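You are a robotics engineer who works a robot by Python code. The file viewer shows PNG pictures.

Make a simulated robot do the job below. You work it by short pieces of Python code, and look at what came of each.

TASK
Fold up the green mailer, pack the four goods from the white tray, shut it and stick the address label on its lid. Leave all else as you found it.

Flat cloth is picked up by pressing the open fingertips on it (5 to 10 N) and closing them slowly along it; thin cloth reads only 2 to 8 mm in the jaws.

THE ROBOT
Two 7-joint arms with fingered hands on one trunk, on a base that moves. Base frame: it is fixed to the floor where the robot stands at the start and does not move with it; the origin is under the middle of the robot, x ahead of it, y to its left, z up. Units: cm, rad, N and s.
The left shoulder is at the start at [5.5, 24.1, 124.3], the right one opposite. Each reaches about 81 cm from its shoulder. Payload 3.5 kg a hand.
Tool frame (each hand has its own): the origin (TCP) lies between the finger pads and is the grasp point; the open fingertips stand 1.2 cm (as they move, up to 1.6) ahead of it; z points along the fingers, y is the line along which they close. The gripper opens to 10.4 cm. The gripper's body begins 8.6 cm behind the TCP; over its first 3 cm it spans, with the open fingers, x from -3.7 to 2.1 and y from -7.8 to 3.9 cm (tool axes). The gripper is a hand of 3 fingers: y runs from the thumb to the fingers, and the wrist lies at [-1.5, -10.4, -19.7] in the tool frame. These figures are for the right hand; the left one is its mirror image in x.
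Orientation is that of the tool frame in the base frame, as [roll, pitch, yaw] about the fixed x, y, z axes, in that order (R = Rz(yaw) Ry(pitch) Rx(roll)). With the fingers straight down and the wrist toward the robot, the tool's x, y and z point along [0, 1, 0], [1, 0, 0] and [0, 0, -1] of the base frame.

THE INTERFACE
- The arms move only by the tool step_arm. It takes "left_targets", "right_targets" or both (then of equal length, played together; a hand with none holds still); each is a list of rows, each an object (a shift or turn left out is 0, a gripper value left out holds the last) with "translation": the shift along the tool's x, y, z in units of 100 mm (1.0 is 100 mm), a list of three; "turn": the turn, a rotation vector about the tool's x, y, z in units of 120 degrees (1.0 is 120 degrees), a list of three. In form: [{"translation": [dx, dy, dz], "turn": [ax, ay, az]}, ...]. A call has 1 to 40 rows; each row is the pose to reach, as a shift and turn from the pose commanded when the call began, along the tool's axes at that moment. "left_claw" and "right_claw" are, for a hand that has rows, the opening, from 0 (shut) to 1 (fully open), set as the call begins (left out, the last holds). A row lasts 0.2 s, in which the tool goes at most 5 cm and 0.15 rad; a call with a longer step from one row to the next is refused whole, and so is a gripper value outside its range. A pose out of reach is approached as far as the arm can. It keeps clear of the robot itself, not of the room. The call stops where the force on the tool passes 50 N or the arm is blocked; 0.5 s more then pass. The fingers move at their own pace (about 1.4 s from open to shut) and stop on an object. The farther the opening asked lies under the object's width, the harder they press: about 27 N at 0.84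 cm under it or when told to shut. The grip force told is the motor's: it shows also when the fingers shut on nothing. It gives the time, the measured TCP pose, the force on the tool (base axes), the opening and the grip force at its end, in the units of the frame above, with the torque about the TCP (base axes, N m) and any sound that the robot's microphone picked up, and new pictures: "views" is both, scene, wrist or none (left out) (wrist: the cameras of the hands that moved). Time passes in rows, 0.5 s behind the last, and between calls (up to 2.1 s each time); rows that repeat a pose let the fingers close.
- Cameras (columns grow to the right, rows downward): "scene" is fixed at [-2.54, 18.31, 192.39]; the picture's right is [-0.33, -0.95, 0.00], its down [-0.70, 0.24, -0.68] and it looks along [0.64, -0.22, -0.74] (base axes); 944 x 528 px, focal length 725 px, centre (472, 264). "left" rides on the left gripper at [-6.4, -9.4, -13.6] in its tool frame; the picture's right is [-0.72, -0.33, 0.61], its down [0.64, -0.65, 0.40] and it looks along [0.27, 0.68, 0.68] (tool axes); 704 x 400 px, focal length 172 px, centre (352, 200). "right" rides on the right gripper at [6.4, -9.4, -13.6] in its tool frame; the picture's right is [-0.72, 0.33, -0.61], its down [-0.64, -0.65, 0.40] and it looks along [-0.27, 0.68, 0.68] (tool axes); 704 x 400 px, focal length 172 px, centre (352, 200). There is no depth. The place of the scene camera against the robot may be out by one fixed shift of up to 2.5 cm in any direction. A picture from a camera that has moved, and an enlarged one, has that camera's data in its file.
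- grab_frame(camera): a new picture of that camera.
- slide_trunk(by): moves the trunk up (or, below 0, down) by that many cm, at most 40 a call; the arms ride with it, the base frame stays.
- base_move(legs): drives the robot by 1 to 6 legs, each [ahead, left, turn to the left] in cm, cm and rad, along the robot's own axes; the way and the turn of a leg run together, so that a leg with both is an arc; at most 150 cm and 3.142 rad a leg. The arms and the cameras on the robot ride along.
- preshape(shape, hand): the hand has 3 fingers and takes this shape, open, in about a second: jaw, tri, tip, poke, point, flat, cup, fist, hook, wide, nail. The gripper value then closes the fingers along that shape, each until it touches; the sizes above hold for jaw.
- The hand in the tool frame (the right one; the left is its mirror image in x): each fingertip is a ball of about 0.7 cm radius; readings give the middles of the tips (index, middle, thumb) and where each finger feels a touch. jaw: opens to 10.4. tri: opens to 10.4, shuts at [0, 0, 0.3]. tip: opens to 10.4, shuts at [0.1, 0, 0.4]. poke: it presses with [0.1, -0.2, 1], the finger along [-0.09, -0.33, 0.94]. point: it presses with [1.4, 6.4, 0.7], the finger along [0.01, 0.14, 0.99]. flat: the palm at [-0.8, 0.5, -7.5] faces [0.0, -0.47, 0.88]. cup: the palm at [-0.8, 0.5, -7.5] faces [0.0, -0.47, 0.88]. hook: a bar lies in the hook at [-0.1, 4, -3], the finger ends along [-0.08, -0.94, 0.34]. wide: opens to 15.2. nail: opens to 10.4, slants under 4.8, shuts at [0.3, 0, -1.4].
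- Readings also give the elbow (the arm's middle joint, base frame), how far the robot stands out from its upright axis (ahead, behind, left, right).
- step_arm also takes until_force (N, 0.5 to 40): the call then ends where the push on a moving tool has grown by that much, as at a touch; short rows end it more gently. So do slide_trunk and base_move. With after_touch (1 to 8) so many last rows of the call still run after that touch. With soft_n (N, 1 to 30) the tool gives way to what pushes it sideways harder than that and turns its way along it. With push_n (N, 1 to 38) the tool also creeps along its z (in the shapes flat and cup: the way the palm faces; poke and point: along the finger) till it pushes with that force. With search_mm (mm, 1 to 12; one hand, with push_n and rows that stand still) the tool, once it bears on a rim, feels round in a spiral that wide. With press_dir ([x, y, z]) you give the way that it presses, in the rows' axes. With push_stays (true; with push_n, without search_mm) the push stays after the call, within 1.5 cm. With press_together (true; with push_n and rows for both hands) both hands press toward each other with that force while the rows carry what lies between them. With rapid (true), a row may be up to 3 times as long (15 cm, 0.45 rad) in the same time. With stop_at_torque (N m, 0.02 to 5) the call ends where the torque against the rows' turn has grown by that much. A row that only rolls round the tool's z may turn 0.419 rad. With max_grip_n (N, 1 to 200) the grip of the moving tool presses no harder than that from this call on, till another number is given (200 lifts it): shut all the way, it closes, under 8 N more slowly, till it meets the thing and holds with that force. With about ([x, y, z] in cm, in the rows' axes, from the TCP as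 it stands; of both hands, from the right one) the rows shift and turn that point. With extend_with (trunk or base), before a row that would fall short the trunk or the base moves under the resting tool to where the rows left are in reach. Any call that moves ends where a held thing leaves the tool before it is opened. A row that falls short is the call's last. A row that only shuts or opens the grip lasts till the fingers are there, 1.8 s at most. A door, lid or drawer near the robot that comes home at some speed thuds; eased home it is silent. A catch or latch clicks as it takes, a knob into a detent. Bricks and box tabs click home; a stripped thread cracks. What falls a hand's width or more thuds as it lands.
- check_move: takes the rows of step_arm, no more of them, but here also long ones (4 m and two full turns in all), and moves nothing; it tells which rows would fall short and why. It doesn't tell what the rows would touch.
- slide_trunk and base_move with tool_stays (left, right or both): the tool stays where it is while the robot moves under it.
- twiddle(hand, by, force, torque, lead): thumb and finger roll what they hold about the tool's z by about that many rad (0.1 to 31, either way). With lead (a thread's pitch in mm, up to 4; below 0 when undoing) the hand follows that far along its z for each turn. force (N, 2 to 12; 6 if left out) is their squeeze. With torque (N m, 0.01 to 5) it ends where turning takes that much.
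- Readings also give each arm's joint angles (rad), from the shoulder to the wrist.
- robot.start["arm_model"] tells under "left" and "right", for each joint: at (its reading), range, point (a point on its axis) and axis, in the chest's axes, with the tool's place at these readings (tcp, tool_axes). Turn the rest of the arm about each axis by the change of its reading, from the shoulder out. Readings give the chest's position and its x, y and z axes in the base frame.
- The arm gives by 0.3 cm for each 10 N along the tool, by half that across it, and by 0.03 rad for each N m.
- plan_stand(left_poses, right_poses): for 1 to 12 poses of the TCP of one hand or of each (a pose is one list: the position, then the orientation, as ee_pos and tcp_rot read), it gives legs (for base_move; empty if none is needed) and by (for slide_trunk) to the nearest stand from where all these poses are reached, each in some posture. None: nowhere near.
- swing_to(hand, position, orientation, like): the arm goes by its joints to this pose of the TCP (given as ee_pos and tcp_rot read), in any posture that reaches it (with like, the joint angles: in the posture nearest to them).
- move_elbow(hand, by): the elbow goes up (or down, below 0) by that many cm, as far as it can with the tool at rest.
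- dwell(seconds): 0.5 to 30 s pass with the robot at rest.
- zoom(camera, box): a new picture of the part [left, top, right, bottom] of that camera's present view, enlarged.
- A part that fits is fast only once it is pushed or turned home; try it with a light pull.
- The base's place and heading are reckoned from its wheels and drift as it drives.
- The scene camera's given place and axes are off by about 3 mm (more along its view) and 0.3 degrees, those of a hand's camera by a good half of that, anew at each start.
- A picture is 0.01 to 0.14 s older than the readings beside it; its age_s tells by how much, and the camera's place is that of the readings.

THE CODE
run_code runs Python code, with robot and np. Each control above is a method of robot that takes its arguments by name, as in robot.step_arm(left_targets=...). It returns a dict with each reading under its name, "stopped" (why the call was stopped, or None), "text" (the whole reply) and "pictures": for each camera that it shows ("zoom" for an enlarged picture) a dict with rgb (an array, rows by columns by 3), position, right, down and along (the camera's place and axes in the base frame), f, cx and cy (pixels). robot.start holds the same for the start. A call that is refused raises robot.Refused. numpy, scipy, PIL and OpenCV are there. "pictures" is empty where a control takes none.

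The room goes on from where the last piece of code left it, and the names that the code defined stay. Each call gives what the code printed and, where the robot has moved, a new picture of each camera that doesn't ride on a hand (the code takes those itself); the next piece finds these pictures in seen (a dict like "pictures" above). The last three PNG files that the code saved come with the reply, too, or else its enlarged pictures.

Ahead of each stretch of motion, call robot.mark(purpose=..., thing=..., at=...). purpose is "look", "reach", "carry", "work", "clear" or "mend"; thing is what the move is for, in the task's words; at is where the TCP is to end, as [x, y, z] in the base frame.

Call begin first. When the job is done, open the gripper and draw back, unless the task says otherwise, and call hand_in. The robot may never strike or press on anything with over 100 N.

Request:
begin()

```text
The code runs in /workdir/runs/start0.
t: 0.0
left_ee_pos: [38.32, 14.59, 98.35]
left_tcp_rot: [-3.141, 0.001, 1.572]
left_wrist_force: [-0.4, -0.8, 1.2]
left_ft_torque: [-0.01, 0.01, -0.01]
left_opening: 10.38
left_grasp_force: 0.1
left_shape: jaw
left_fingertips: [[-0.6, 5.82, 0.24], [1.04, 5.78, 0.42], [-0.02, -5.91, 0.2]]
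left_joint angles: [0.246, -0.077, -0.328, 2.475, -0.243, -2.007, 0.154]
left_elbow: [12.82, 20.94, 95.39]
right_ee_pos: [46.91, -22.9, 99.1]
right_tcp_rot: [3.141, 0.0, 1.571]
right_wrist_force: [0.0, -0.4, -0.7]
right_ft_torque: [0.0, -0.01, -0.05]
right_opening: 10.36
right_grasp_force: 0.1
right_shape: jaw
right_fingertips: [[0.58, 5.75, 0.36], [-1.07, 5.88, 0.45], [0.04, -5.93, 0.21]]
right_joint angles: [0.473, 0.269, -0.147, 2.21, 0.227, -1.887, 0.29]
right_elbow: [18.97, -31.75, 98.21]
trunk travel left (down, up): [-33.9, 41.5]
robot x, y, heading: [-0.22, -0.2, 0.002]
stands out: [54.4, 24.0, 29.7, 37.6]
chest position: [3.49, -0.03, 124.52]
chest axes: [[0.9952, 0.0, -0.0982], [0.0, 1.0, 0.0], [0.0982, 0.0, 0.9952]]
at 0 s; pictures: scene
```

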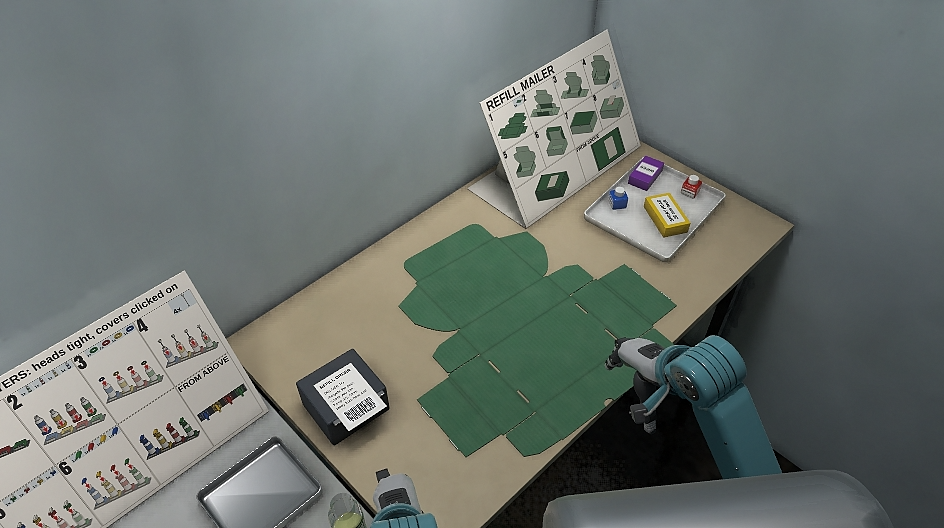

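```python
from PIL import Image
import json
print(robot.start.keys())
print({k:v for k,v in robot.start['pictures']['scene'].items() if k!='rgb'})
print(robot.start['arm_model'])
def save(p,name):
    Image.fromarray(p['rgb'] if isinstance(p,dict) else p).save(name)
r=robot.zoom(camera='scene',box=[470,20,650,230]); save(r['pictures']['zoom'],'a.png'); print(r['text'])
r=robot.zoom(camera='scene',box=[380,200,700,470]); save(r['pictures']['zoom'],'b.png')
r=robot.zoom(camera='scene',box=[570,130,740,270]); save(r['pictures']['zoom'],'c.png')
```

```text
dict_keys(['stopped', 'text', 't', 'left_ee_pos', 'left_tcp_rot', 'left_wrist_force', 'left_ft_torque', 'left_opening', 'left_grasp_force', 'left_shape', 'left_fingertips', 'left_joint angles', 'left_elbow', 'right_ee_pos', 'right_tcp_rot', 'right_wrist_force', 'right_ft_torque', 'right_opening', 'right_grasp_force', 'right_shape', 'right_fingertips', 'right_joint angles', 'right_elbow', 'trunk travel left (down, up)', 'robot x, y, heading', 'stands out', 'chest position', 'chest axes', 'pictures', 'arm_model'])
{'position': array([ -2.54,  18.31, 192.39]), 'right': array([-0.3255, -0.9455,  0.    ]), 'down': array([-0.6956,  0.2395, -0.6773]), 'along': array([ 0.6404, -0.2205, -0.7357]), 'f': 725.3, 'cx': 472.0, 'cy': 264.0, 'age_s': 0.037}
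{'left': {'at': [0.24662, -0.07714, -0.32865, 2.47453, -0.24295, -2.00678, 0.15341], 'range': [[-1.15192, 2.96706], [-0.40143, 2.56563], [-2.56563, 2.56563], [0.03491, 2.51327], [-2.86234, 2.86234], [-2.00713, 2.00713], [-3.00197, 3.00197]], 'point': [[2.0, 17.35, 0.0], [2.0, 24.05, 0.0], [4.2, 23.35, -8.75], [11.96, 20.8, -28.43], [17.77, 18.71, -21.4], [24.83, 16.08, -4.03], [28.56, 16.08, -8.07]], 'axis': [[0.0, -1.0, 0.0], [0.9698, 0.0, 0.2441], [-0.2434, 0.077, 0.9669], [-0.3308, -0.9437, -0.0081], [-0.3729, 0.1386, -0.9175], [-0.1126, -0.9882, -0.1036], [-0.6774, 0.0001, 0.7356]], 'slides': [False, False, False, False, False, False, False], 'tcp': [37.16, 14.57, -22.63], 'tool_axes': [[0.0001, 1.0, 0.0], [0.9952, -0.0001, 0.0982], [0.0982, 0.0, -0.9952]]}, 'right': {'at': [0.47246, 0.26896, -0.14678, 2.20889, 0.22707, -1.88618, 0.28938], 'range': [[-1.15192, 2.96706], [-0.40143, 2.56563], [-2.56563, 2.56563], [0.03491, 2.51327], [-2.86234, 2.86234], [-2.00713, 2.00713], [-3.00197, 3.00197]], 'point': [[2.0, -17.35, 0.0], [2.0, -24.05, 0.0], [5.97, -26.46, -7.77], [17.81, -31.66, -24.7], [24.47, -29.61, -18.44], [33.18, -24.47, -2.44], [36.91, -24.47, -6.48]], 'axis': [[0.0, -1.0, 0.0], [-0.8904, 0.0, -0.4551], [0.4388, -0.2656, -0.8584], [0.0107, -0.9537, 0.3006], [0.4603, 0.2716, 0.8452], [0.2103, -0.9583, 0.1934], [0.6772, 0.0001, -0.7358]], 'slides': [False, False, False, False, False, False, False], 'tcp': [45.51, -22.96, -21.04], 'tool_axes': [[-0.0003, 1.0, -0.0001], [0.9952, 0.0004, 0.098], [0.098, -0.0001, -0.9952]]}}
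2.51 times; it has an f, cx and cy of its own
at 0 s; pictures: a.png, b.png, c.png
```

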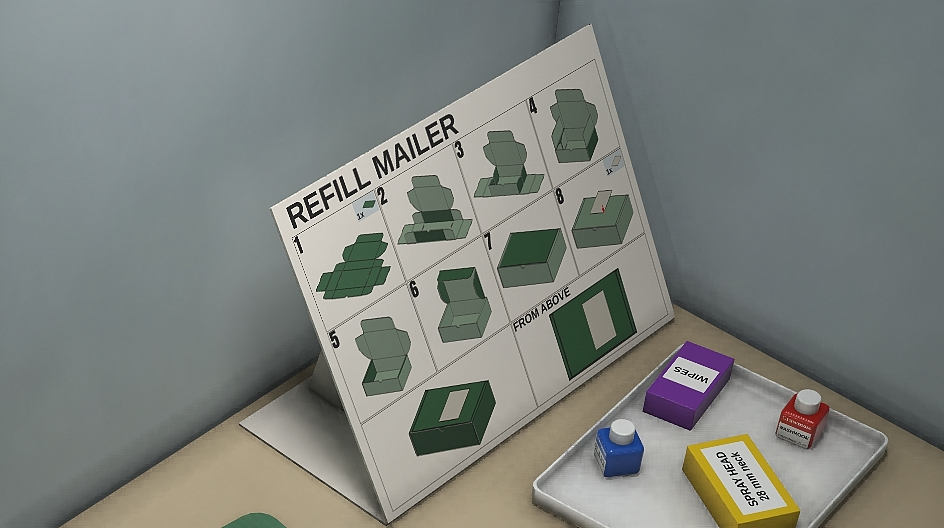

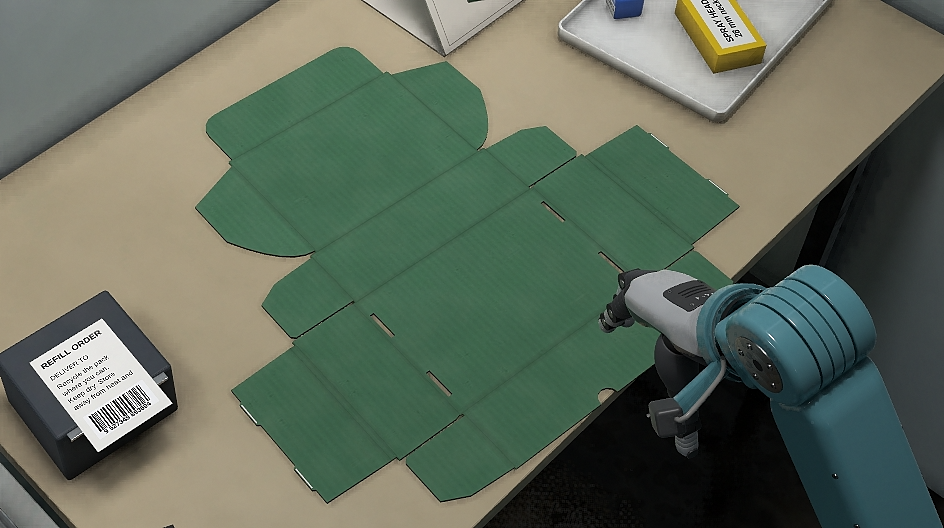

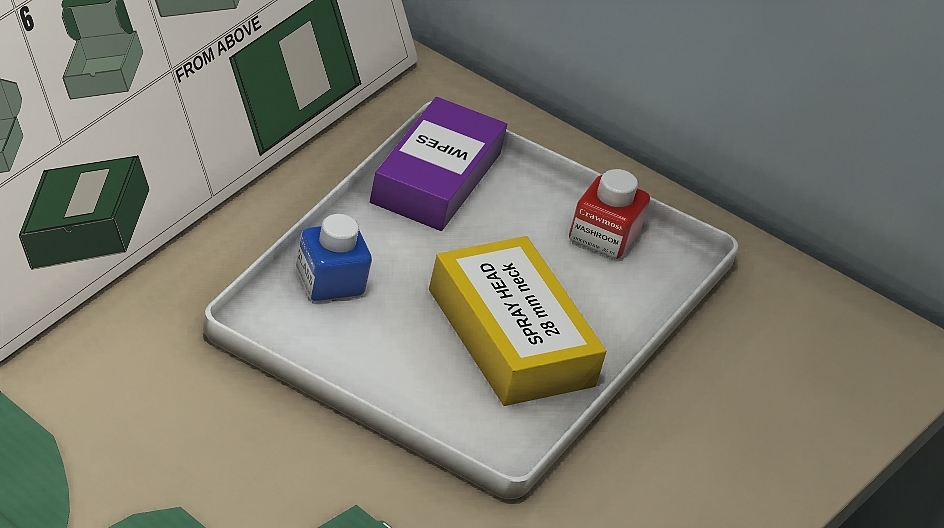

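```python
r=robot.zoom(camera='scene',box=[485,80,575,150]); save(r['pictures']['zoom'],'a.png'); print(r['text'])
r=robot.zoom(camera='scene',box=[550,45,640,125]); save(r['pictures']['zoom'],'b.png')
r=robot.zoom(camera='scene',box=[495,105,635,205]); save(r['pictures']['zoom'],'c.png')
```

```text
7.54 times; it has an f, cx and cy of its own
at 0 s; pictures: a.png, b.png, c.png
```

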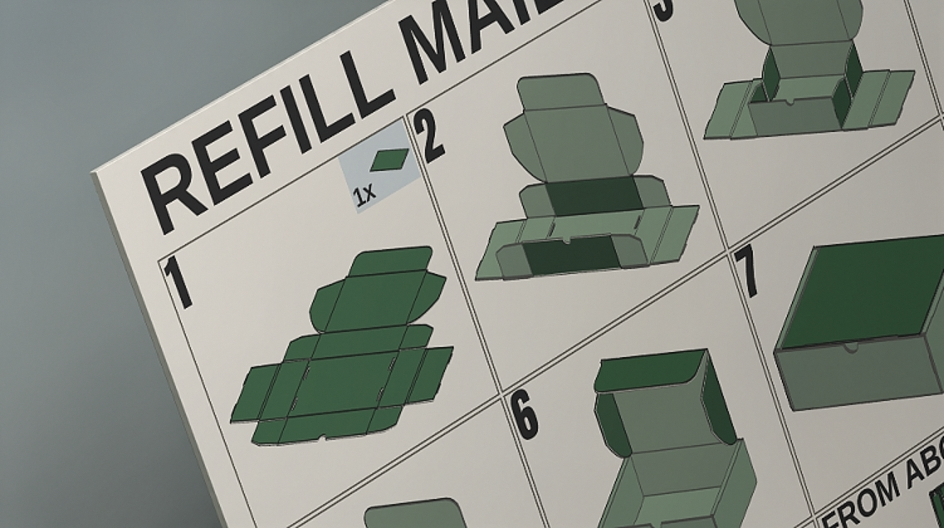

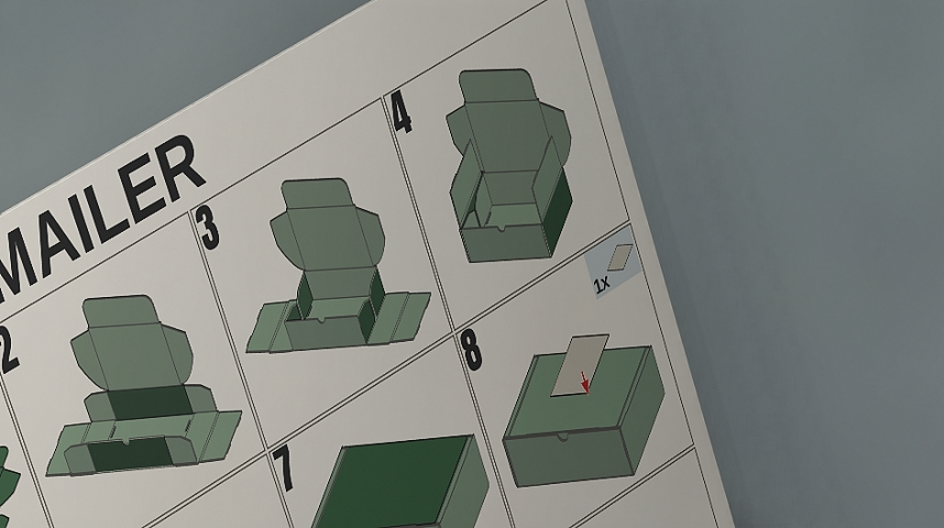

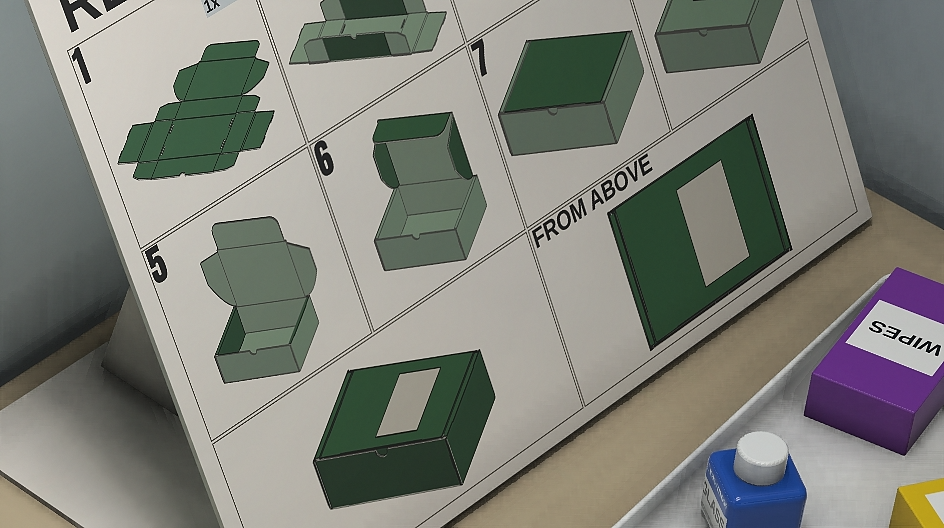

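```python
r=robot.grab_frame(camera='left'); L0=r['pictures']['left']; save(L0,'a.png'); print(r['text'])
r=robot.grab_frame(camera='right'); R0=r['pictures']['right']; save(R0,'b.png')
r=robot.zoom(camera='scene',box=[270,335,420,455]); save(r['pictures']['zoom'],'c.png')
for p in (L0,R0): print({k:v for k,v in p.items() if k!='rgb'})
```

```text
taken
{'position': array([ 28.91,   8.21, 111.8 ]), 'right': array([-0.3266, -0.7185, -0.6139]), 'down': array([-0.6525,  0.6414, -0.4036]), 'along': array([ 0.6838,  0.2687, -0.6783]), 'f': 172.3, 'cx': 352.0, 'cy': 200.0, 'age_s': 0.043}
{'position': array([ 37.37, -16.54, 112.63]), 'right': array([ 0.3253, -0.7198,  0.6132]), 'down': array([-0.6537, -0.6398, -0.4041]), 'along': array([ 0.6832, -0.2694, -0.6787]), 'f': 172.3, 'cx': 352.0, 'cy': 200.0, 'age_s': 0.036}
at 0 s; pictures: a.png, b.png, c.png
```

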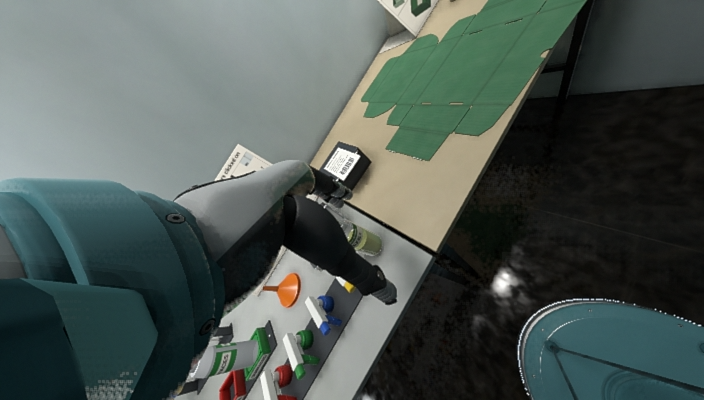

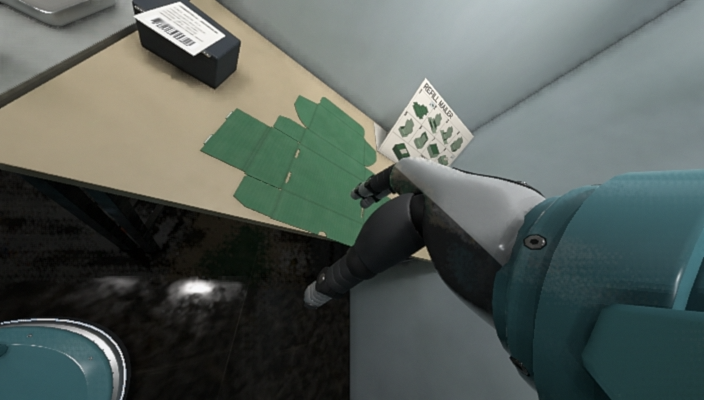

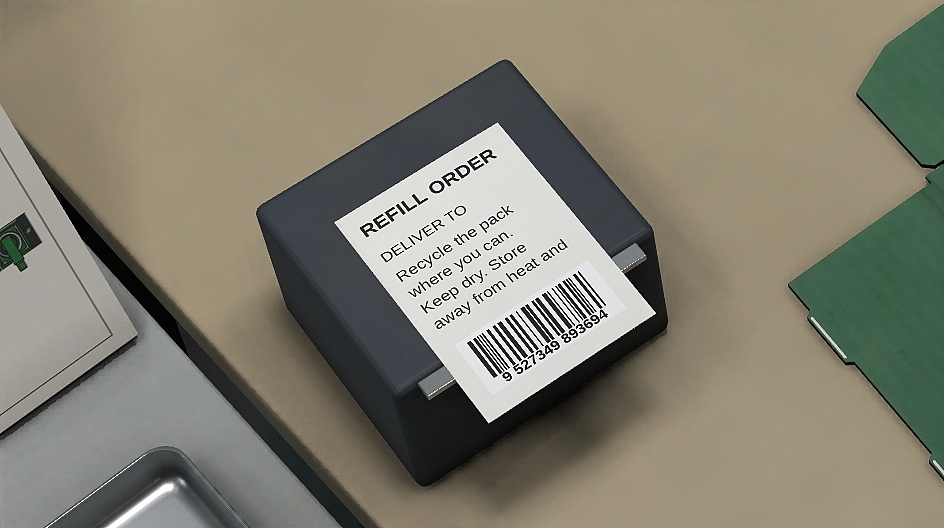

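```python
r=robot.zoom(camera='left',box=[350,0,610,170]); ZL=r['pictures']['zoom']; save(ZL,'a.png'); print(r['text'])
r=robot.zoom(camera='right',box=[180,80,420,260]); ZR=r['pictures']['zoom']; save(ZR,'b.png')
r=robot.zoom(camera='scene',box=[380,200,700,470]); ZS=r['pictures']['zoom']; save(ZS,'c.png')
for p in (ZL,ZR,ZS): print({k:v for k,v in p.items() if k!='rgb'}, p['rgb'].shape)
```

```text
2.35 times; it has an f, cx and cy of its own
{'position': array([ 28.91,   8.21, 111.8 ]), 'right': array([-0.3266, -0.7185, -0.6139]), 'down': array([-0.6525,  0.6414, -0.4036]), 'along': array([ 0.6838,  0.2687, -0.6783]), 'f': 405.4, 'cx': 50.8, 'cy': 470.6, 'age_s': 0.043} (400, 704, 3)
{'position': array([ 37.37, -16.54, 112.63]), 'right': array([ 0.3253, -0.7198,  0.6132]), 'down': array([-0.6537, -0.6398, -0.4041]), 'along': array([ 0.6832, -0.2694, -0.6787]), 'f': 382.8, 'cx': 467.6, 'cy': 266.7, 'age_s': 0.036} (400, 704, 3)
{'position': array([ -2.54,  18.31, 192.39]), 'right': array([-0.3255, -0.9455,  0.    ]), 'down': array([-0.6956,  0.2395, -0.6773]), 'along': array([ 0.6404, -0.2205, -0.7357]), 'f': 1418.4, 'cx': 339.0, 'cy': 125.2, 'age_s': 0.037} (528, 944, 3)
at 0 s; pictures: a.png, b.png, c.png
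```

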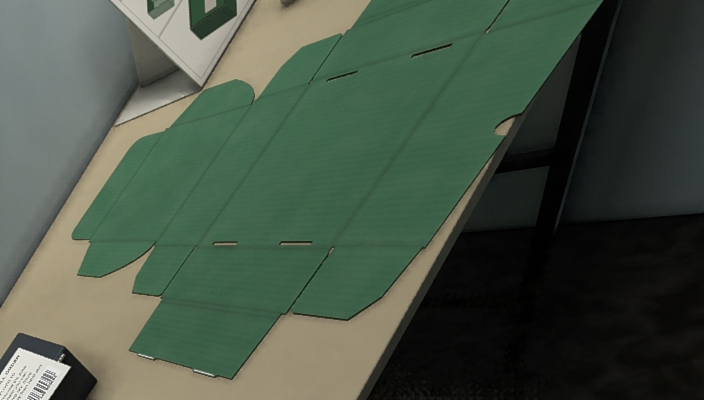

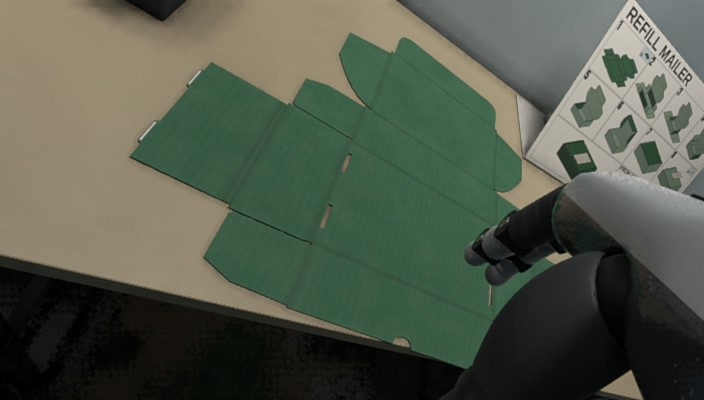

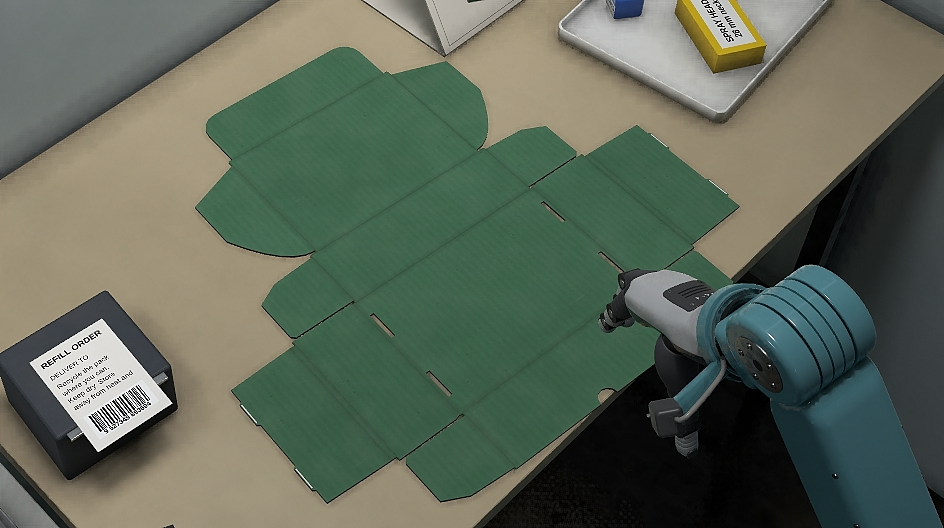

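```python
import cv2
from scipy.spatial.transform import Rotation as Rot
np.set_printoptions(precision=2,suppress=True,linewidth=160)
def ray(p,u,v):
    d=np.array(p['along'])+np.array(p['right'])*(u-p['cx'])/p['f']+np.array(p['down'])*(v-p['cy'])/p['f']
    return np.array(p['position'],float),d/np.linalg.norm(d)
def tri(obs):
    A=np.zeros((3,3));b=np.zeros(3)
    for p,u,v in obs:
        o,d=ray(p,u,v);M=np.eye(3)-np.outer(d,d);A+=M;b+=M@o
    X=np.linalg.solve(A,b)
    return X,[np.linalg.norm(np.cross(X-ray(p,u,v)[0],ray(p,u,v)[1])) for p,u,v in obs]
def onz(p,u,v,z):
    o,d=ray(p,u,v);return o+d*(z-o[2])/d[2]
def proj(p,X):
    X=np.asarray(X,float)-np.array(p['position'])
    z=X@np.array(p['along'])
    return np.stack([p['cx']+p['f']*(X@np.array(p['right']))/z,p['cy']+p['f']*(X@np.array(p['down']))/z],-1)
C=[((129,351),(212,62),(231,390)),((232,379),(130,156),(328,502)),((348,320),(230,283),(442,501)),((78,275),(350,33),(195,208)),((133,292),(307,79),(262,306)),((225,243.5),(347,162),(382,325)),((296,243),(326,216),(439,384))]
for l,r_,s in C:
    X,e=tri([(ZL,*l),(ZR,*r_)]);X2,e2=tri([(ZL,*l),(ZR,*r_),(ZS,*s)])
    print(X,np.array(e),X2,np.array(e2),onz(ZS,*s,X[2]))
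```

```text
[69.51  5.29 78.11] [0.11 0.11] [68.38  4.9  78.91] [0.44 0.42 0.48] [68.42  4.55 78.11]
[55.54  0.55 78.36] [0.02 0.02] [54.8   0.21 79.01] [0.52 0.38 0.71] [54.51 -0.31 78.36]
[ 54.26 -10.88  74.42] [0.79 0.79] [ 53.87 -10.84  74.47] [1.08 0.53 0.62] [ 53.21 -10.79  74.42]
[91.98  2.49 78.03] [0.1 0.1] [90.52  2.24 78.75] [0.36 0.33 0.28] [90.82  2.   78.03]
[77.82 -0.39 78.12] [0.08 0.08] [76.48 -0.62 78.94] [0.44 0.38 0.43] [76.61 -0.96 78.12]
[ 71.7  -10.56  78.15] [0.05 0.05] [ 70.59 -10.67  78.93] [0.53 0.28 0.59] [ 70.66 -11.3   78.15]
[ 63.63 -13.23  78.24] [0.04 0.04] [ 62.8  -13.36  78.87] [0.57 0.25 0.71] [ 62.62 -14.03  78.24]
at 0 s; pictures: none, as the robot has not moved
```

```python
from scipy.optimize import least_squares
idx=[0,1,3,4,5,6]
P=[tri([(ZL,*C[i][0]),(ZR,*C[i][1])])[0] for i in idx]
def res(s):
    q=dict(ZS);q['position']=ZS['position']+s
    return np.concatenate([proj(q,P[k])-np.array(C[i][2]) for k,i in enumerate(idx)])
o=least_squares(res,np.zeros(3));print(o.x,o.fun)
SH=np.array([1.1,0.68,0.0])
def fix(p):
    q=dict(p);q['position']=np.array(p['position'])+SH;return q
def rect(p,x0,x1,y0,y1,z,s=12,grid=5):
    # picture: up=+x, left=+y
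    xs=np.arange(x1,x0,-1/s);ys=np.arange(y1,y0,-1/s)
    X,Y=np.meshgrid(xs,ys,indexing='ij')
    uv=proj(p,np.stack([X,Y,np.full_like(X,z)],-1)).astype(np.float32)
    im=cv2.remap(np.ascontiguousarray(p['rgb']),uv[...,0]-0.5,uv[...,1]-0.5,cv2.INTER_CUBIC)
    if grid:
        ov=im.copy()
        for x in np.arange(np.ceil(x0/grid)*grid,x1,grid):
            r=int(round((x1-x)*s));cv2.line(ov,(0,r),(im.shape[1],r),(255,255,0),1);cv2.putText(im,'%g'%x,(2,r-2),0,0.4,(255,255,255),1);cv2.putText(ov,'%g'%x,(2,r-2),0,0.4,(255,255,255),1)
        for y in np.arange(np.ceil(y0/grid)*grid,y1,grid):
            c=int(round((y1-y)*s));cv2.line(ov,(c,0),(c,im.shape[0]),(255,255,0),1);cv2.putText(im,'%g'%y,(c+2,12),0,0.4,(255,255,255),1);cv2.putText(ov,'%g'%y,(c+2,12),0,0.4,(255,255,255),1)
        im=cv2.addWeighted(im,0.75,ov,0.25,0)
    return im
S0=robot.grab_frame(camera='scene')['pictures']['scene']
save(rect(fix(S0),35,110,-90,35,78.1,s=9),'a.png')
save(rect(fix(ZS),42,102,-55,10,78.15,s=16),'b.png')
```

```text
[1.01 0.73 0.1 ] [-0.25 -0.07 -1.51  0.93  2.01 -1.02  0.98 -1.34 -0.19  0.41 -0.7   0.87]
at 0 s; pictures: a.png, b.png
```

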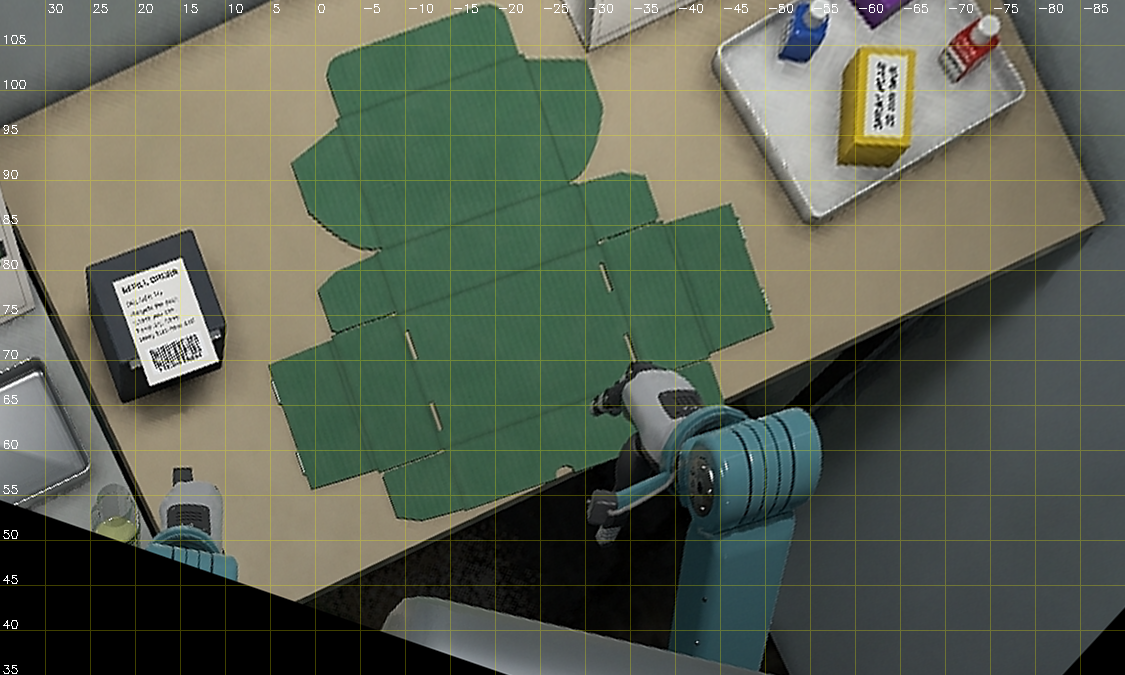

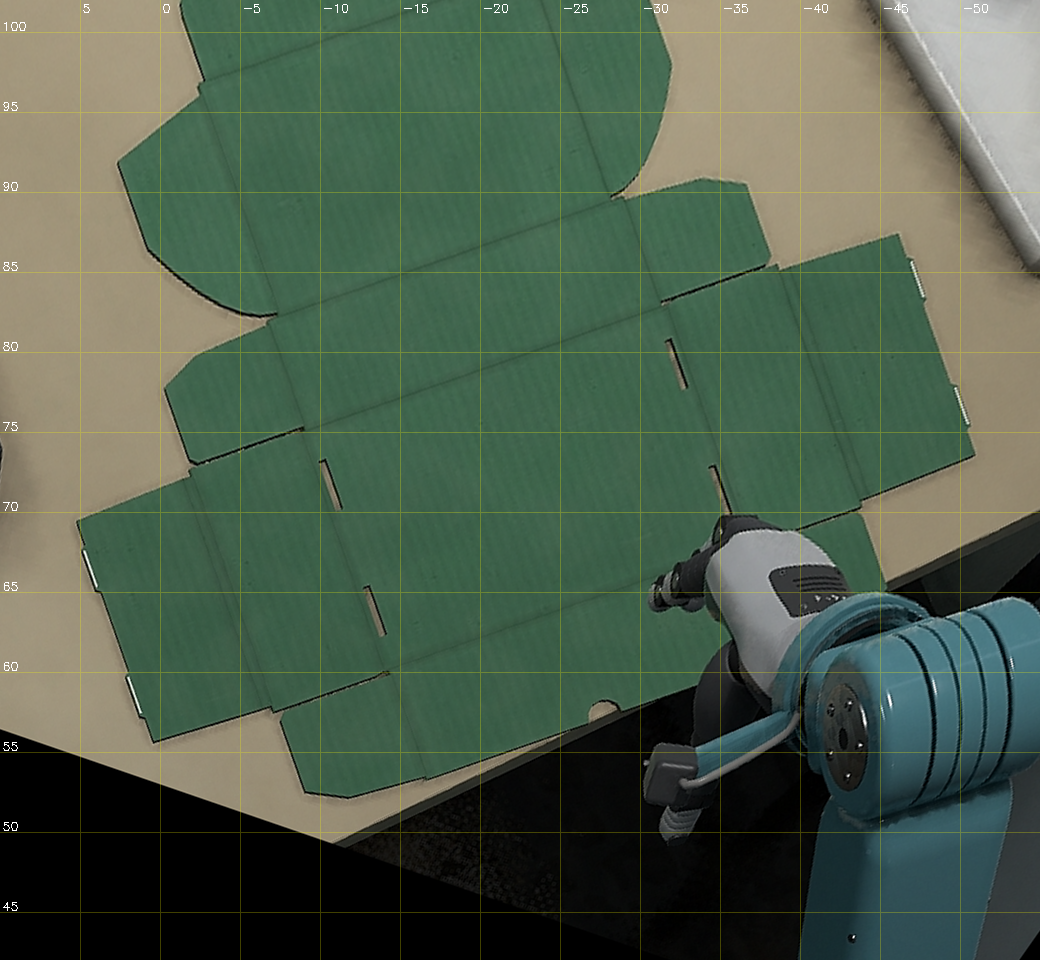

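```python
SH=np.array([1.01,0.73,0.1])
class Fr:
    def __init__(s,o,a):
        s.o=np.array(o,float);s.a=a;s.R=Rot.from_euler('z',a).as_matrix()
    def w(s,p): return np.asarray(p,float)@s.R.T+s.o
    def l(s,p): return (np.asarray(p,float)-s.o)@s.R
B=Fr([71.45,-22.85,78.0],np.radians(19.3))
def rectF(ps,F,x0,x1,y0,y1,z,s=12,grid=5,gain=1.0):
    if isinstance(ps,dict): ps=[ps]
    xs=np.arange(x1,x0,-1/s);ys=np.arange(y1,y0,-1/s)
    X,Y=np.meshgrid(xs,ys,indexing='ij')
    W=F.w(np.stack([X,Y,np.full_like(X,z)],-1))
    im=np.zeros(X.shape+(3,),np.uint8)
    for p in ps:
        uv=proj(p,W).astype(np.float32);h,w=p['rgb'].shape[:2]
        t=cv2.remap(np.ascontiguousarray(p['rgb']),uv[...,0]-0.5,uv[...,1]-0.5,cv2.INTER_CUBIC)
        m=(uv[...,0]>2)&(uv[...,0]<w-2)&(uv[...,1]>2)&(uv[...,1]<h-2)&(((W-p['position'])@p['along'])>0)
        im[m]=t[m]
    im=np.clip(im*gain,0,255).astype(np.uint8)
    if grid:
        ov=im.copy()
        for x in np.arange(np.ceil(x0/grid)*grid,x1,grid):
            r=int(round((x1-x)*s));cv2.line(ov,(0,r),(im.shape[1],r),(255,255,0),1)
            for q in (im,ov):cv2.putText(q,'%g'%x,(2,r-2),0,0.4,(255,255,255),1)
        for y in np.arange(np.ceil(y0/grid)*grid,y1,grid):
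            c=int(round((y1-y)*s));cv2.line(ov,(c,0),(c,im.shape[0]),(255,255,0),1)
            for q in (im,ov):cv2.putText(q,'%g'%y,(c+2,12),0,0.4,(255,255,255),1)
        im=cv2.addWeighted(im,0.8,ov,0.2,0)
    return im
def zs(box): return fix(robot.zoom(camera='scene',box=box)['pictures']['zoom'])
tiles=[zs([x,y,x+157,y+88]) for y in (210,290,375) for x in (390,540)]
save(rectF([fix(S0)]+tiles,B,-20,42,-32,32,0.15,s=16,gain=1.3),'a.png')
save(rectF([fix(S0)]+tiles,B,-17,17,0,30,0.15,s=32,grid=2,gain=1.5),'b.png')
save(zs([410,350,520,460]),'c.png')
```

```text
at 0 s; pictures: a.png, b.png, c.png
```

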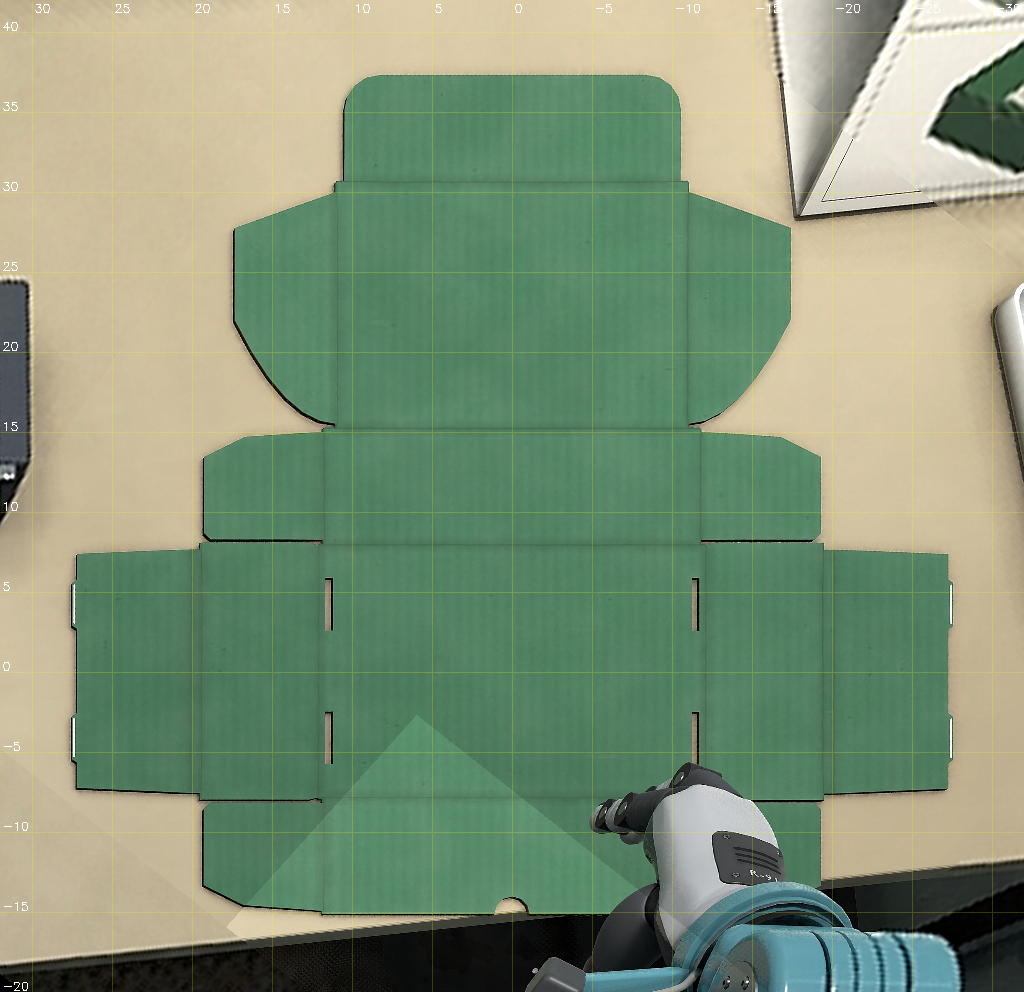

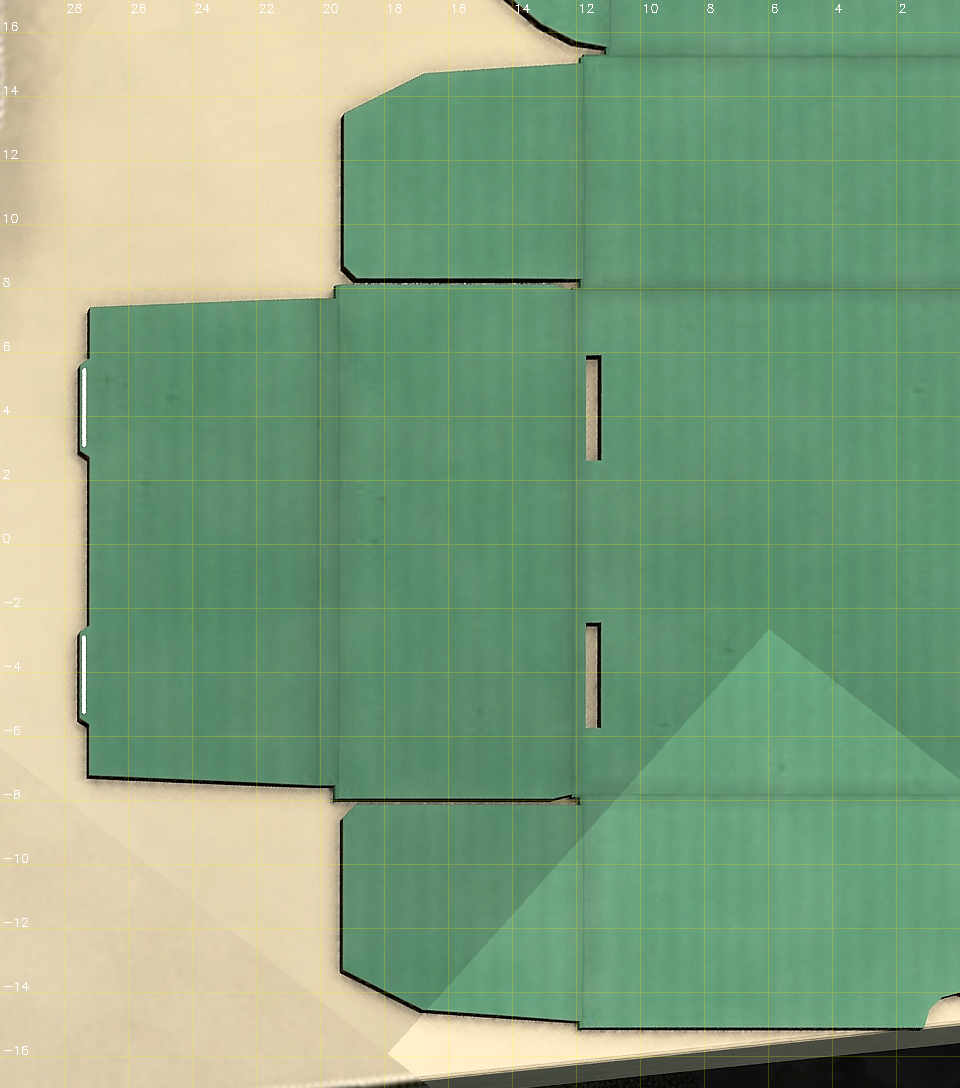

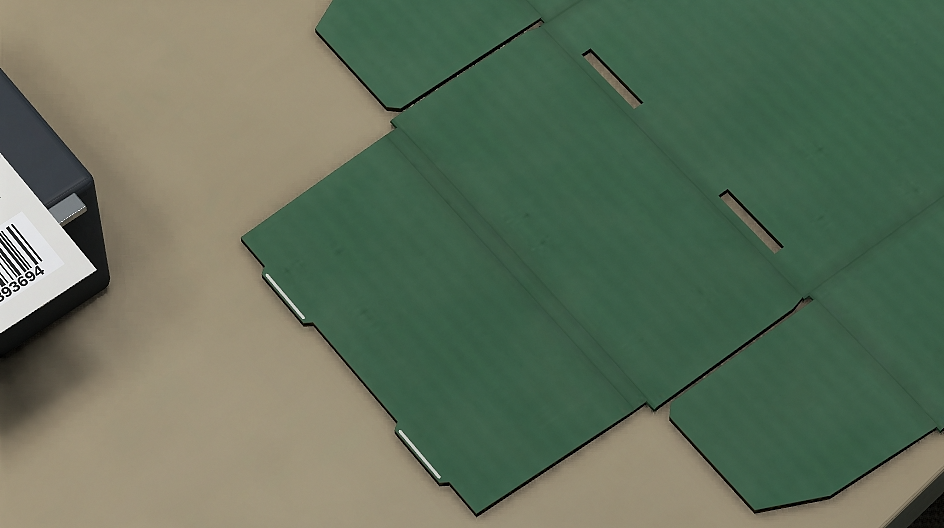

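```python
save(zs([590,310,760,450]),'a.png')
r=robot.zoom(camera='right',box=[270,130,560,320]); save(r['pictures']['zoom'],'b.png')
save(rectF([fix(S0)],B,-30,62,-85,55,0.0,s=8,grid=10,gain=1.2),'c.png')
# base outline from the hand cameras
for z in (20,30,40):
    print(z,[onz(R0,u,v,z)[:2] for u,v in [(0,320),(60,325),(110,345),(130,380),(127,399)]])
    print(z,[onz(L0,u,v,z)[:2] for u,v in [(703,322),(600,298),(550,303),(520,335),(522,399)]])
```

```text
20 [array([19.09, 15.09]), array([21.6 ,  5.86]), array([21.42, -6.53]), array([ 16.85, -17.05]), array([ 13.73, -19.79])]
20 [array([ 10.52, -22.5 ]), array([ 20.84, -12.32]), array([24.3 , -1.59]), array([20.5 , 12.28]), array([ 8.35, 23.98])]
30 [array([21.07, 11.67]), array([23.3 ,  3.44]), array([23.14, -7.61]), array([ 19.07, -16.99]), array([ 16.29, -19.44])]
30 [array([ 12.53, -19.15]), array([ 21.72, -10.08]), array([24.8 , -0.53]), array([21.42, 11.84]), array([10.59, 22.26])]
40 [array([23.04,  8.26]), array([25.01,  1.02]), array([24.86, -8.69]), array([ 21.28, -16.94]), array([ 18.84, -19.09])]
40 [array([ 14.53, -15.81]), array([22.6 , -7.85]), array([25.31,  0.54]), array([22.33, 11.4 ]), array([12.83, 20.54])]
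at 0 s; pictures: a.png, b.png, c.png
```

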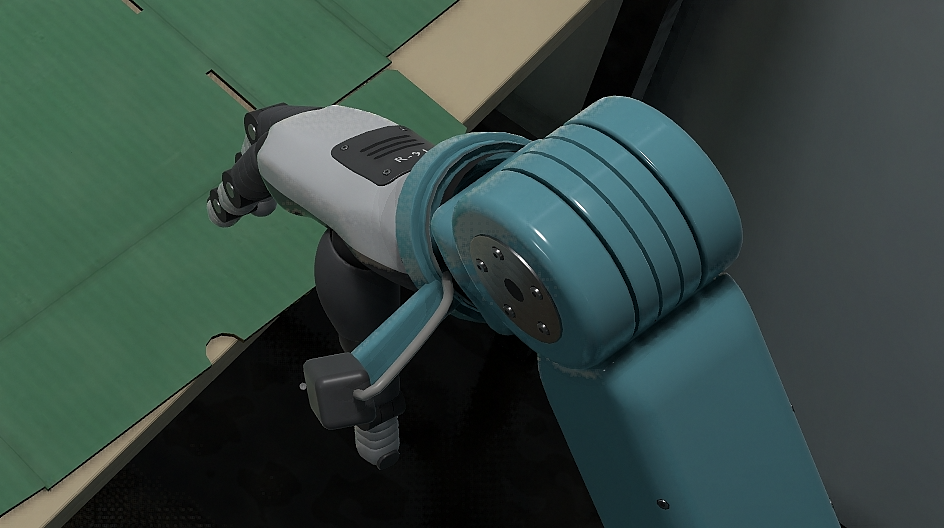

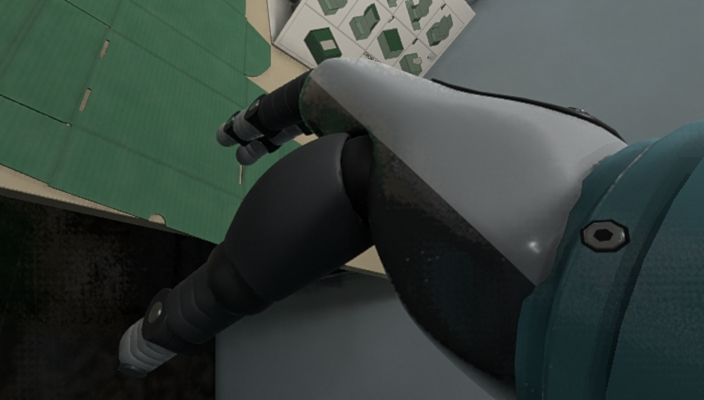

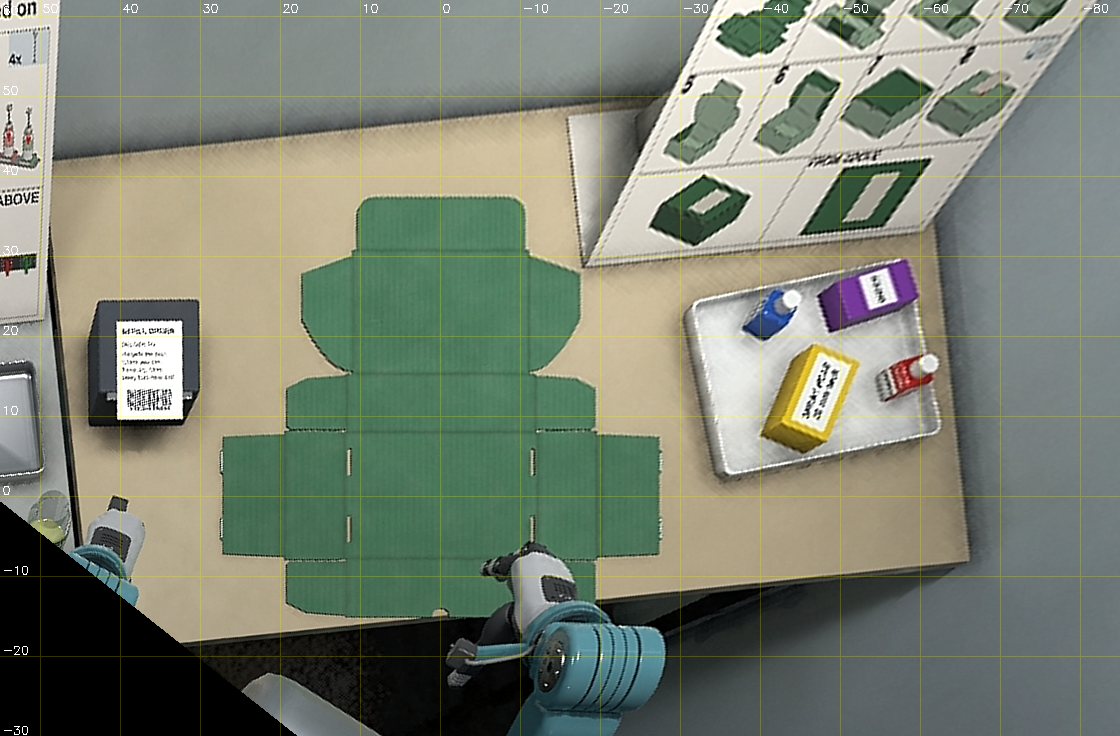

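```python
AM=robot.start['arm_model']
ST=dict(robot.start)
def rv(ax,a):
    ax=np.asarray(ax,float);return Rot.from_rotvec(ax/np.linalg.norm(ax)*a).as_matrix()
def fk_chest(h,q):
    m=AM[h];R=np.eye(3);t=np.zeros(3);pts=[];axs=[]
    for i in range(7):
        p=np.array(m['point'][i]);a=np.array(m['axis'][i]);a=a/np.linalg.norm(a)
        pts.append(R@p+t);axs.append(R@a)
        Ri=rv(a,q[i]-m['at'][i]);t=t+R@(p-Ri@p);R=R@Ri
    return R@np.array(m['tcp'])+t,R@np.array(m['tool_axes']).T,np.array(pts),np.array(axs)
def chest(st=None):
    st=st or ST
    return np.array(st['chest position']),np.array(st['chest axes']).T
def fk(h,q,ch=None):
    cp,cR=ch or chest();p,R,pts,axs=fk_chest(h,q)
    return cR@p+cp,cR@R,pts@cR.T+cp,axs@cR.T
def ik(h,p,R,q0,ch=None,it=60,center=0.15):
    rng=np.array(AM[h]['range']);q=np.array(q0,float);mid=rng.mean(1);half=(rng[:,1]-rng[:,0])/2
    for k in range(it):
        P,Q,pts,axs=fk(h,q,ch)
        e=np.r_[(p-P)/20,Rot.from_matrix(R@Q.T).as_rotvec()]
        J=np.vstack([np.cross(axs,P-pts).T/20,axs.T])
        Ji=J.T@np.linalg.inv(J@J.T+1e-3*np.eye(6))
        u=(q-mid)/half
        dq=Ji@e+(np.eye(7)-Ji@J)@(-center*u**5*(k<it-10))
        n=np.abs(dq).max()
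        if n>0.3:dq*=0.3/n
        q=np.clip(q+dq,rng[:,0],rng[:,1])
    P,Q,pts,axs=fk(h,q,ch)
    return q,np.linalg.norm(p-P),np.linalg.norm(Rot.from_matrix(R@Q.T).as_rotvec()),np.minimum(q-rng[:,0],rng[:,1]-q).min()
def pose(h,st=None):
    st=st or ST
    return np.array(st[h+'_ee_pos'],float),Rot.from_euler('xyz',st[h+'_tcp_rot']).as_matrix()
for h in('left','right'): print(fk(h,ST[h+'_joint angles'])[0],ST[h+'_ee_pos'])
# finger joints in the tool frame from the right hand camera
Z=robot.zoom(camera='right',box=[270,130,560,320])['pictures']['zoom']
p,R=pose('right')
def intool(Z,u,v,x,h='right',st=None):
    p,R=pose(h,st);o,d=ray(Z,u,v);o=R.T@(o-p);d=R.T@d;return o+d*(x-o[0])/d[0]
for n,u,v,x in [('tip',226,136,0.6),('dip',234,126,1.2),('pip',254,112,1.4),('mcp',312,95,1.3),('top of mcp',325,58,1.2),('thumbtip',132,358,0),('thumb ip',157,313,0.9),('thumb mcp',240,268,0),('thumb base',358,175,0),('th low',330,258,0),('palm low',420,320,0),('wrist low',515,398,-1.5),('back',480,88,0),('back2',640,145,-1.5)]:
    print(n,intool(Z,u,v,x))
```

```text
[38.23 14.56 98.34] [38.32, 14.59, 98.35]
[ 46.71 -22.98  99.15] [46.91, -22.9, 99.1]
tip [0.6  6.04 0.85]
dip [ 1.2   5.01 -1.05]
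pip [ 1.4   4.46 -3.08]
mcp [ 1.3   2.54 -7.02]
top of mcp [ 1.2   5.54 -7.09]
thumbtip [ 0.   -6.48  0.91]
thumb ip [ 0.9  -5.44 -1.45]
thumb mcp [ 0.   -3.65 -4.07]
thumb base [ 0.   -1.41 -8.44]
th low [ 0.   -4.11 -7.81]
palm low [  0.    -5.92 -10.05]
wrist low [ -1.5   -6.53 -10.76]
back [  0.     0.02 -11.93]
back2 [ -1.5   -1.92 -13.78]
at 0 s; pictures: 024_zoom.png
```

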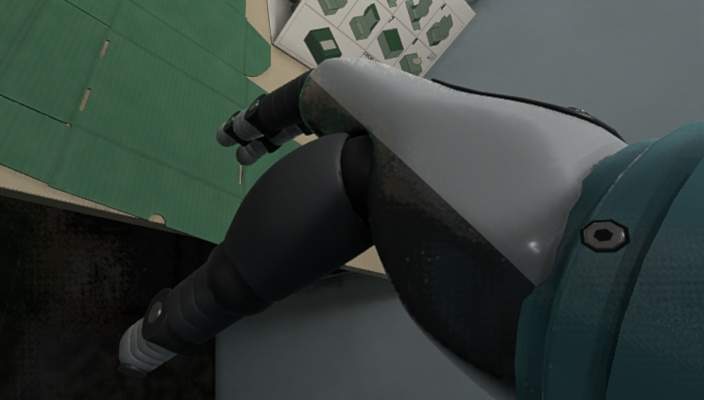

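```python
S0f=fix(S0)
E=[onz(S0f,*uv,78.0) for uv in [(481,527),(600,417),(680,336),(795,226)]]
print(np.array(E),B.l(np.array(E)))
for Zp,uvs in ((ZL,[(358,399),(420,280),(480,172)]),(ZR,[(0,255),(150,289),(300,324)])):
    print(B.l(np.array([onz(Zp,*uv,78.0) for uv in uvs])))
R0m=np.array([[0,1,0],[1,0,0],[0,0,-1.]])
def ori(yaw=0,pitch=0,roll=0):
    # degrees; pitch>0: fingers tilt ahead; roll about the (yawed) ahead axis
    return Rot.from_euler('z',yaw,degrees=True).as_matrix()@Rot.from_euler('x',roll,degrees=True).as_matrix()@Rot.from_euler('y',-pitch,degrees=True).as_matrix()@R0m
FT=np.array([0,10.6,-1.9])
T=[('left',(9,0,1.2),(0,0,0),(-6,0)),('left',(-2.5,0,1.2),(0,0,0),(0,15)),('left',(1,4,1.2),(0,0,0),(-70,0)),
('right',(22,-14,1),FT,(50,5)),('right',(1,-14,12),FT,(90,10)),('right',(-13,-11,-1),FT,(80,25)),('right',(-13,-6,-1),FT,(50,10)),('right',(-4.5,-11,4),FT,(90,20)),('right',(10,-17,4),FT,(90,0)),('right',(-6,-24,-1),FT,(60,0)),('right',(0,-10,12),FT,(90,0)),('right',(0,-11.8,3),(0,0,0),(90,0)),('right',(0,-11.8,3),(0,0,0),(90,-20))]
cp,cR=chest()
for D in (36,40,44):
  for dz in (0,-8):
    out=[]
    for h,p,t,o in T:
        R=ori(*o);P=np.array(p)+[D+3.5,0,78]-R@np.array(t)
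        q,e,ea,m=ik(h,P,R,ST[h+'_joint angles'],(cp+[0,0,dz],cR))
        out.append('%.2f'%m if e<0.3 and ea<0.02 else 'X%.0f'%e)
    print(D,dz,out)
```

```text
[[ 43.29   2.08  78.  ]
 [ 55.32 -24.85  78.  ]
 [ 66.63 -47.67  78.  ]
 [ 85.44 -87.91  78.  ]] [[-18.34  32.83   0.  ]
 [-15.89   3.44   0.  ]
 [-12.76 -21.83   0.  ]
 [ -8.3  -66.03   0.  ]]
[[-17.53  26.05   0.  ]
 [-16.11  15.06   0.  ]
 [-15.     4.66   0.  ]]
[[-17.93  29.28   0.  ]
 [-17.21  21.51   0.  ]
 [-16.28  10.57   0.  ]]
36 0 ['0.44', '0.47', '0.73', '0.80', '0.66', '0.88', '0.42', '0.73', '0.61', '0.67', '0.67', '0.77', '0.63']
36 -8 ['0.45', '0.41', '0.61', '0.89', '0.62', '0.64', '0.11', '0.72', '0.56', '0.43', '0.56', '0.63', '0.59']
40 0 ['0.42', '0.45', '0.69', '0.71', '0.62', '0.85', '0.47', '0.69', '0.57', '0.77', '0.66', '0.76', '0.64']
40 -8 ['0.44', '0.41', '0.72', '0.81', '0.58', '0.74', '0.16', '0.68', '0.51', '0.53', '0.61', '0.69', '0.59']
44 0 ['0.37', '0.44', '0.63', 'X1', '0.58', '0.82', '0.53', '0.65', 'X2', '0.89', '0.63', '0.74', '0.64']
44 -8 ['0.42', '0.42', '0.70', '0.71', '0.54', '0.83', '0.23', '0.64', '0.44', '0.65', '0.58', '0.67', '0.58']
at 0 s; pictures: none, as the robot has not moved
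```

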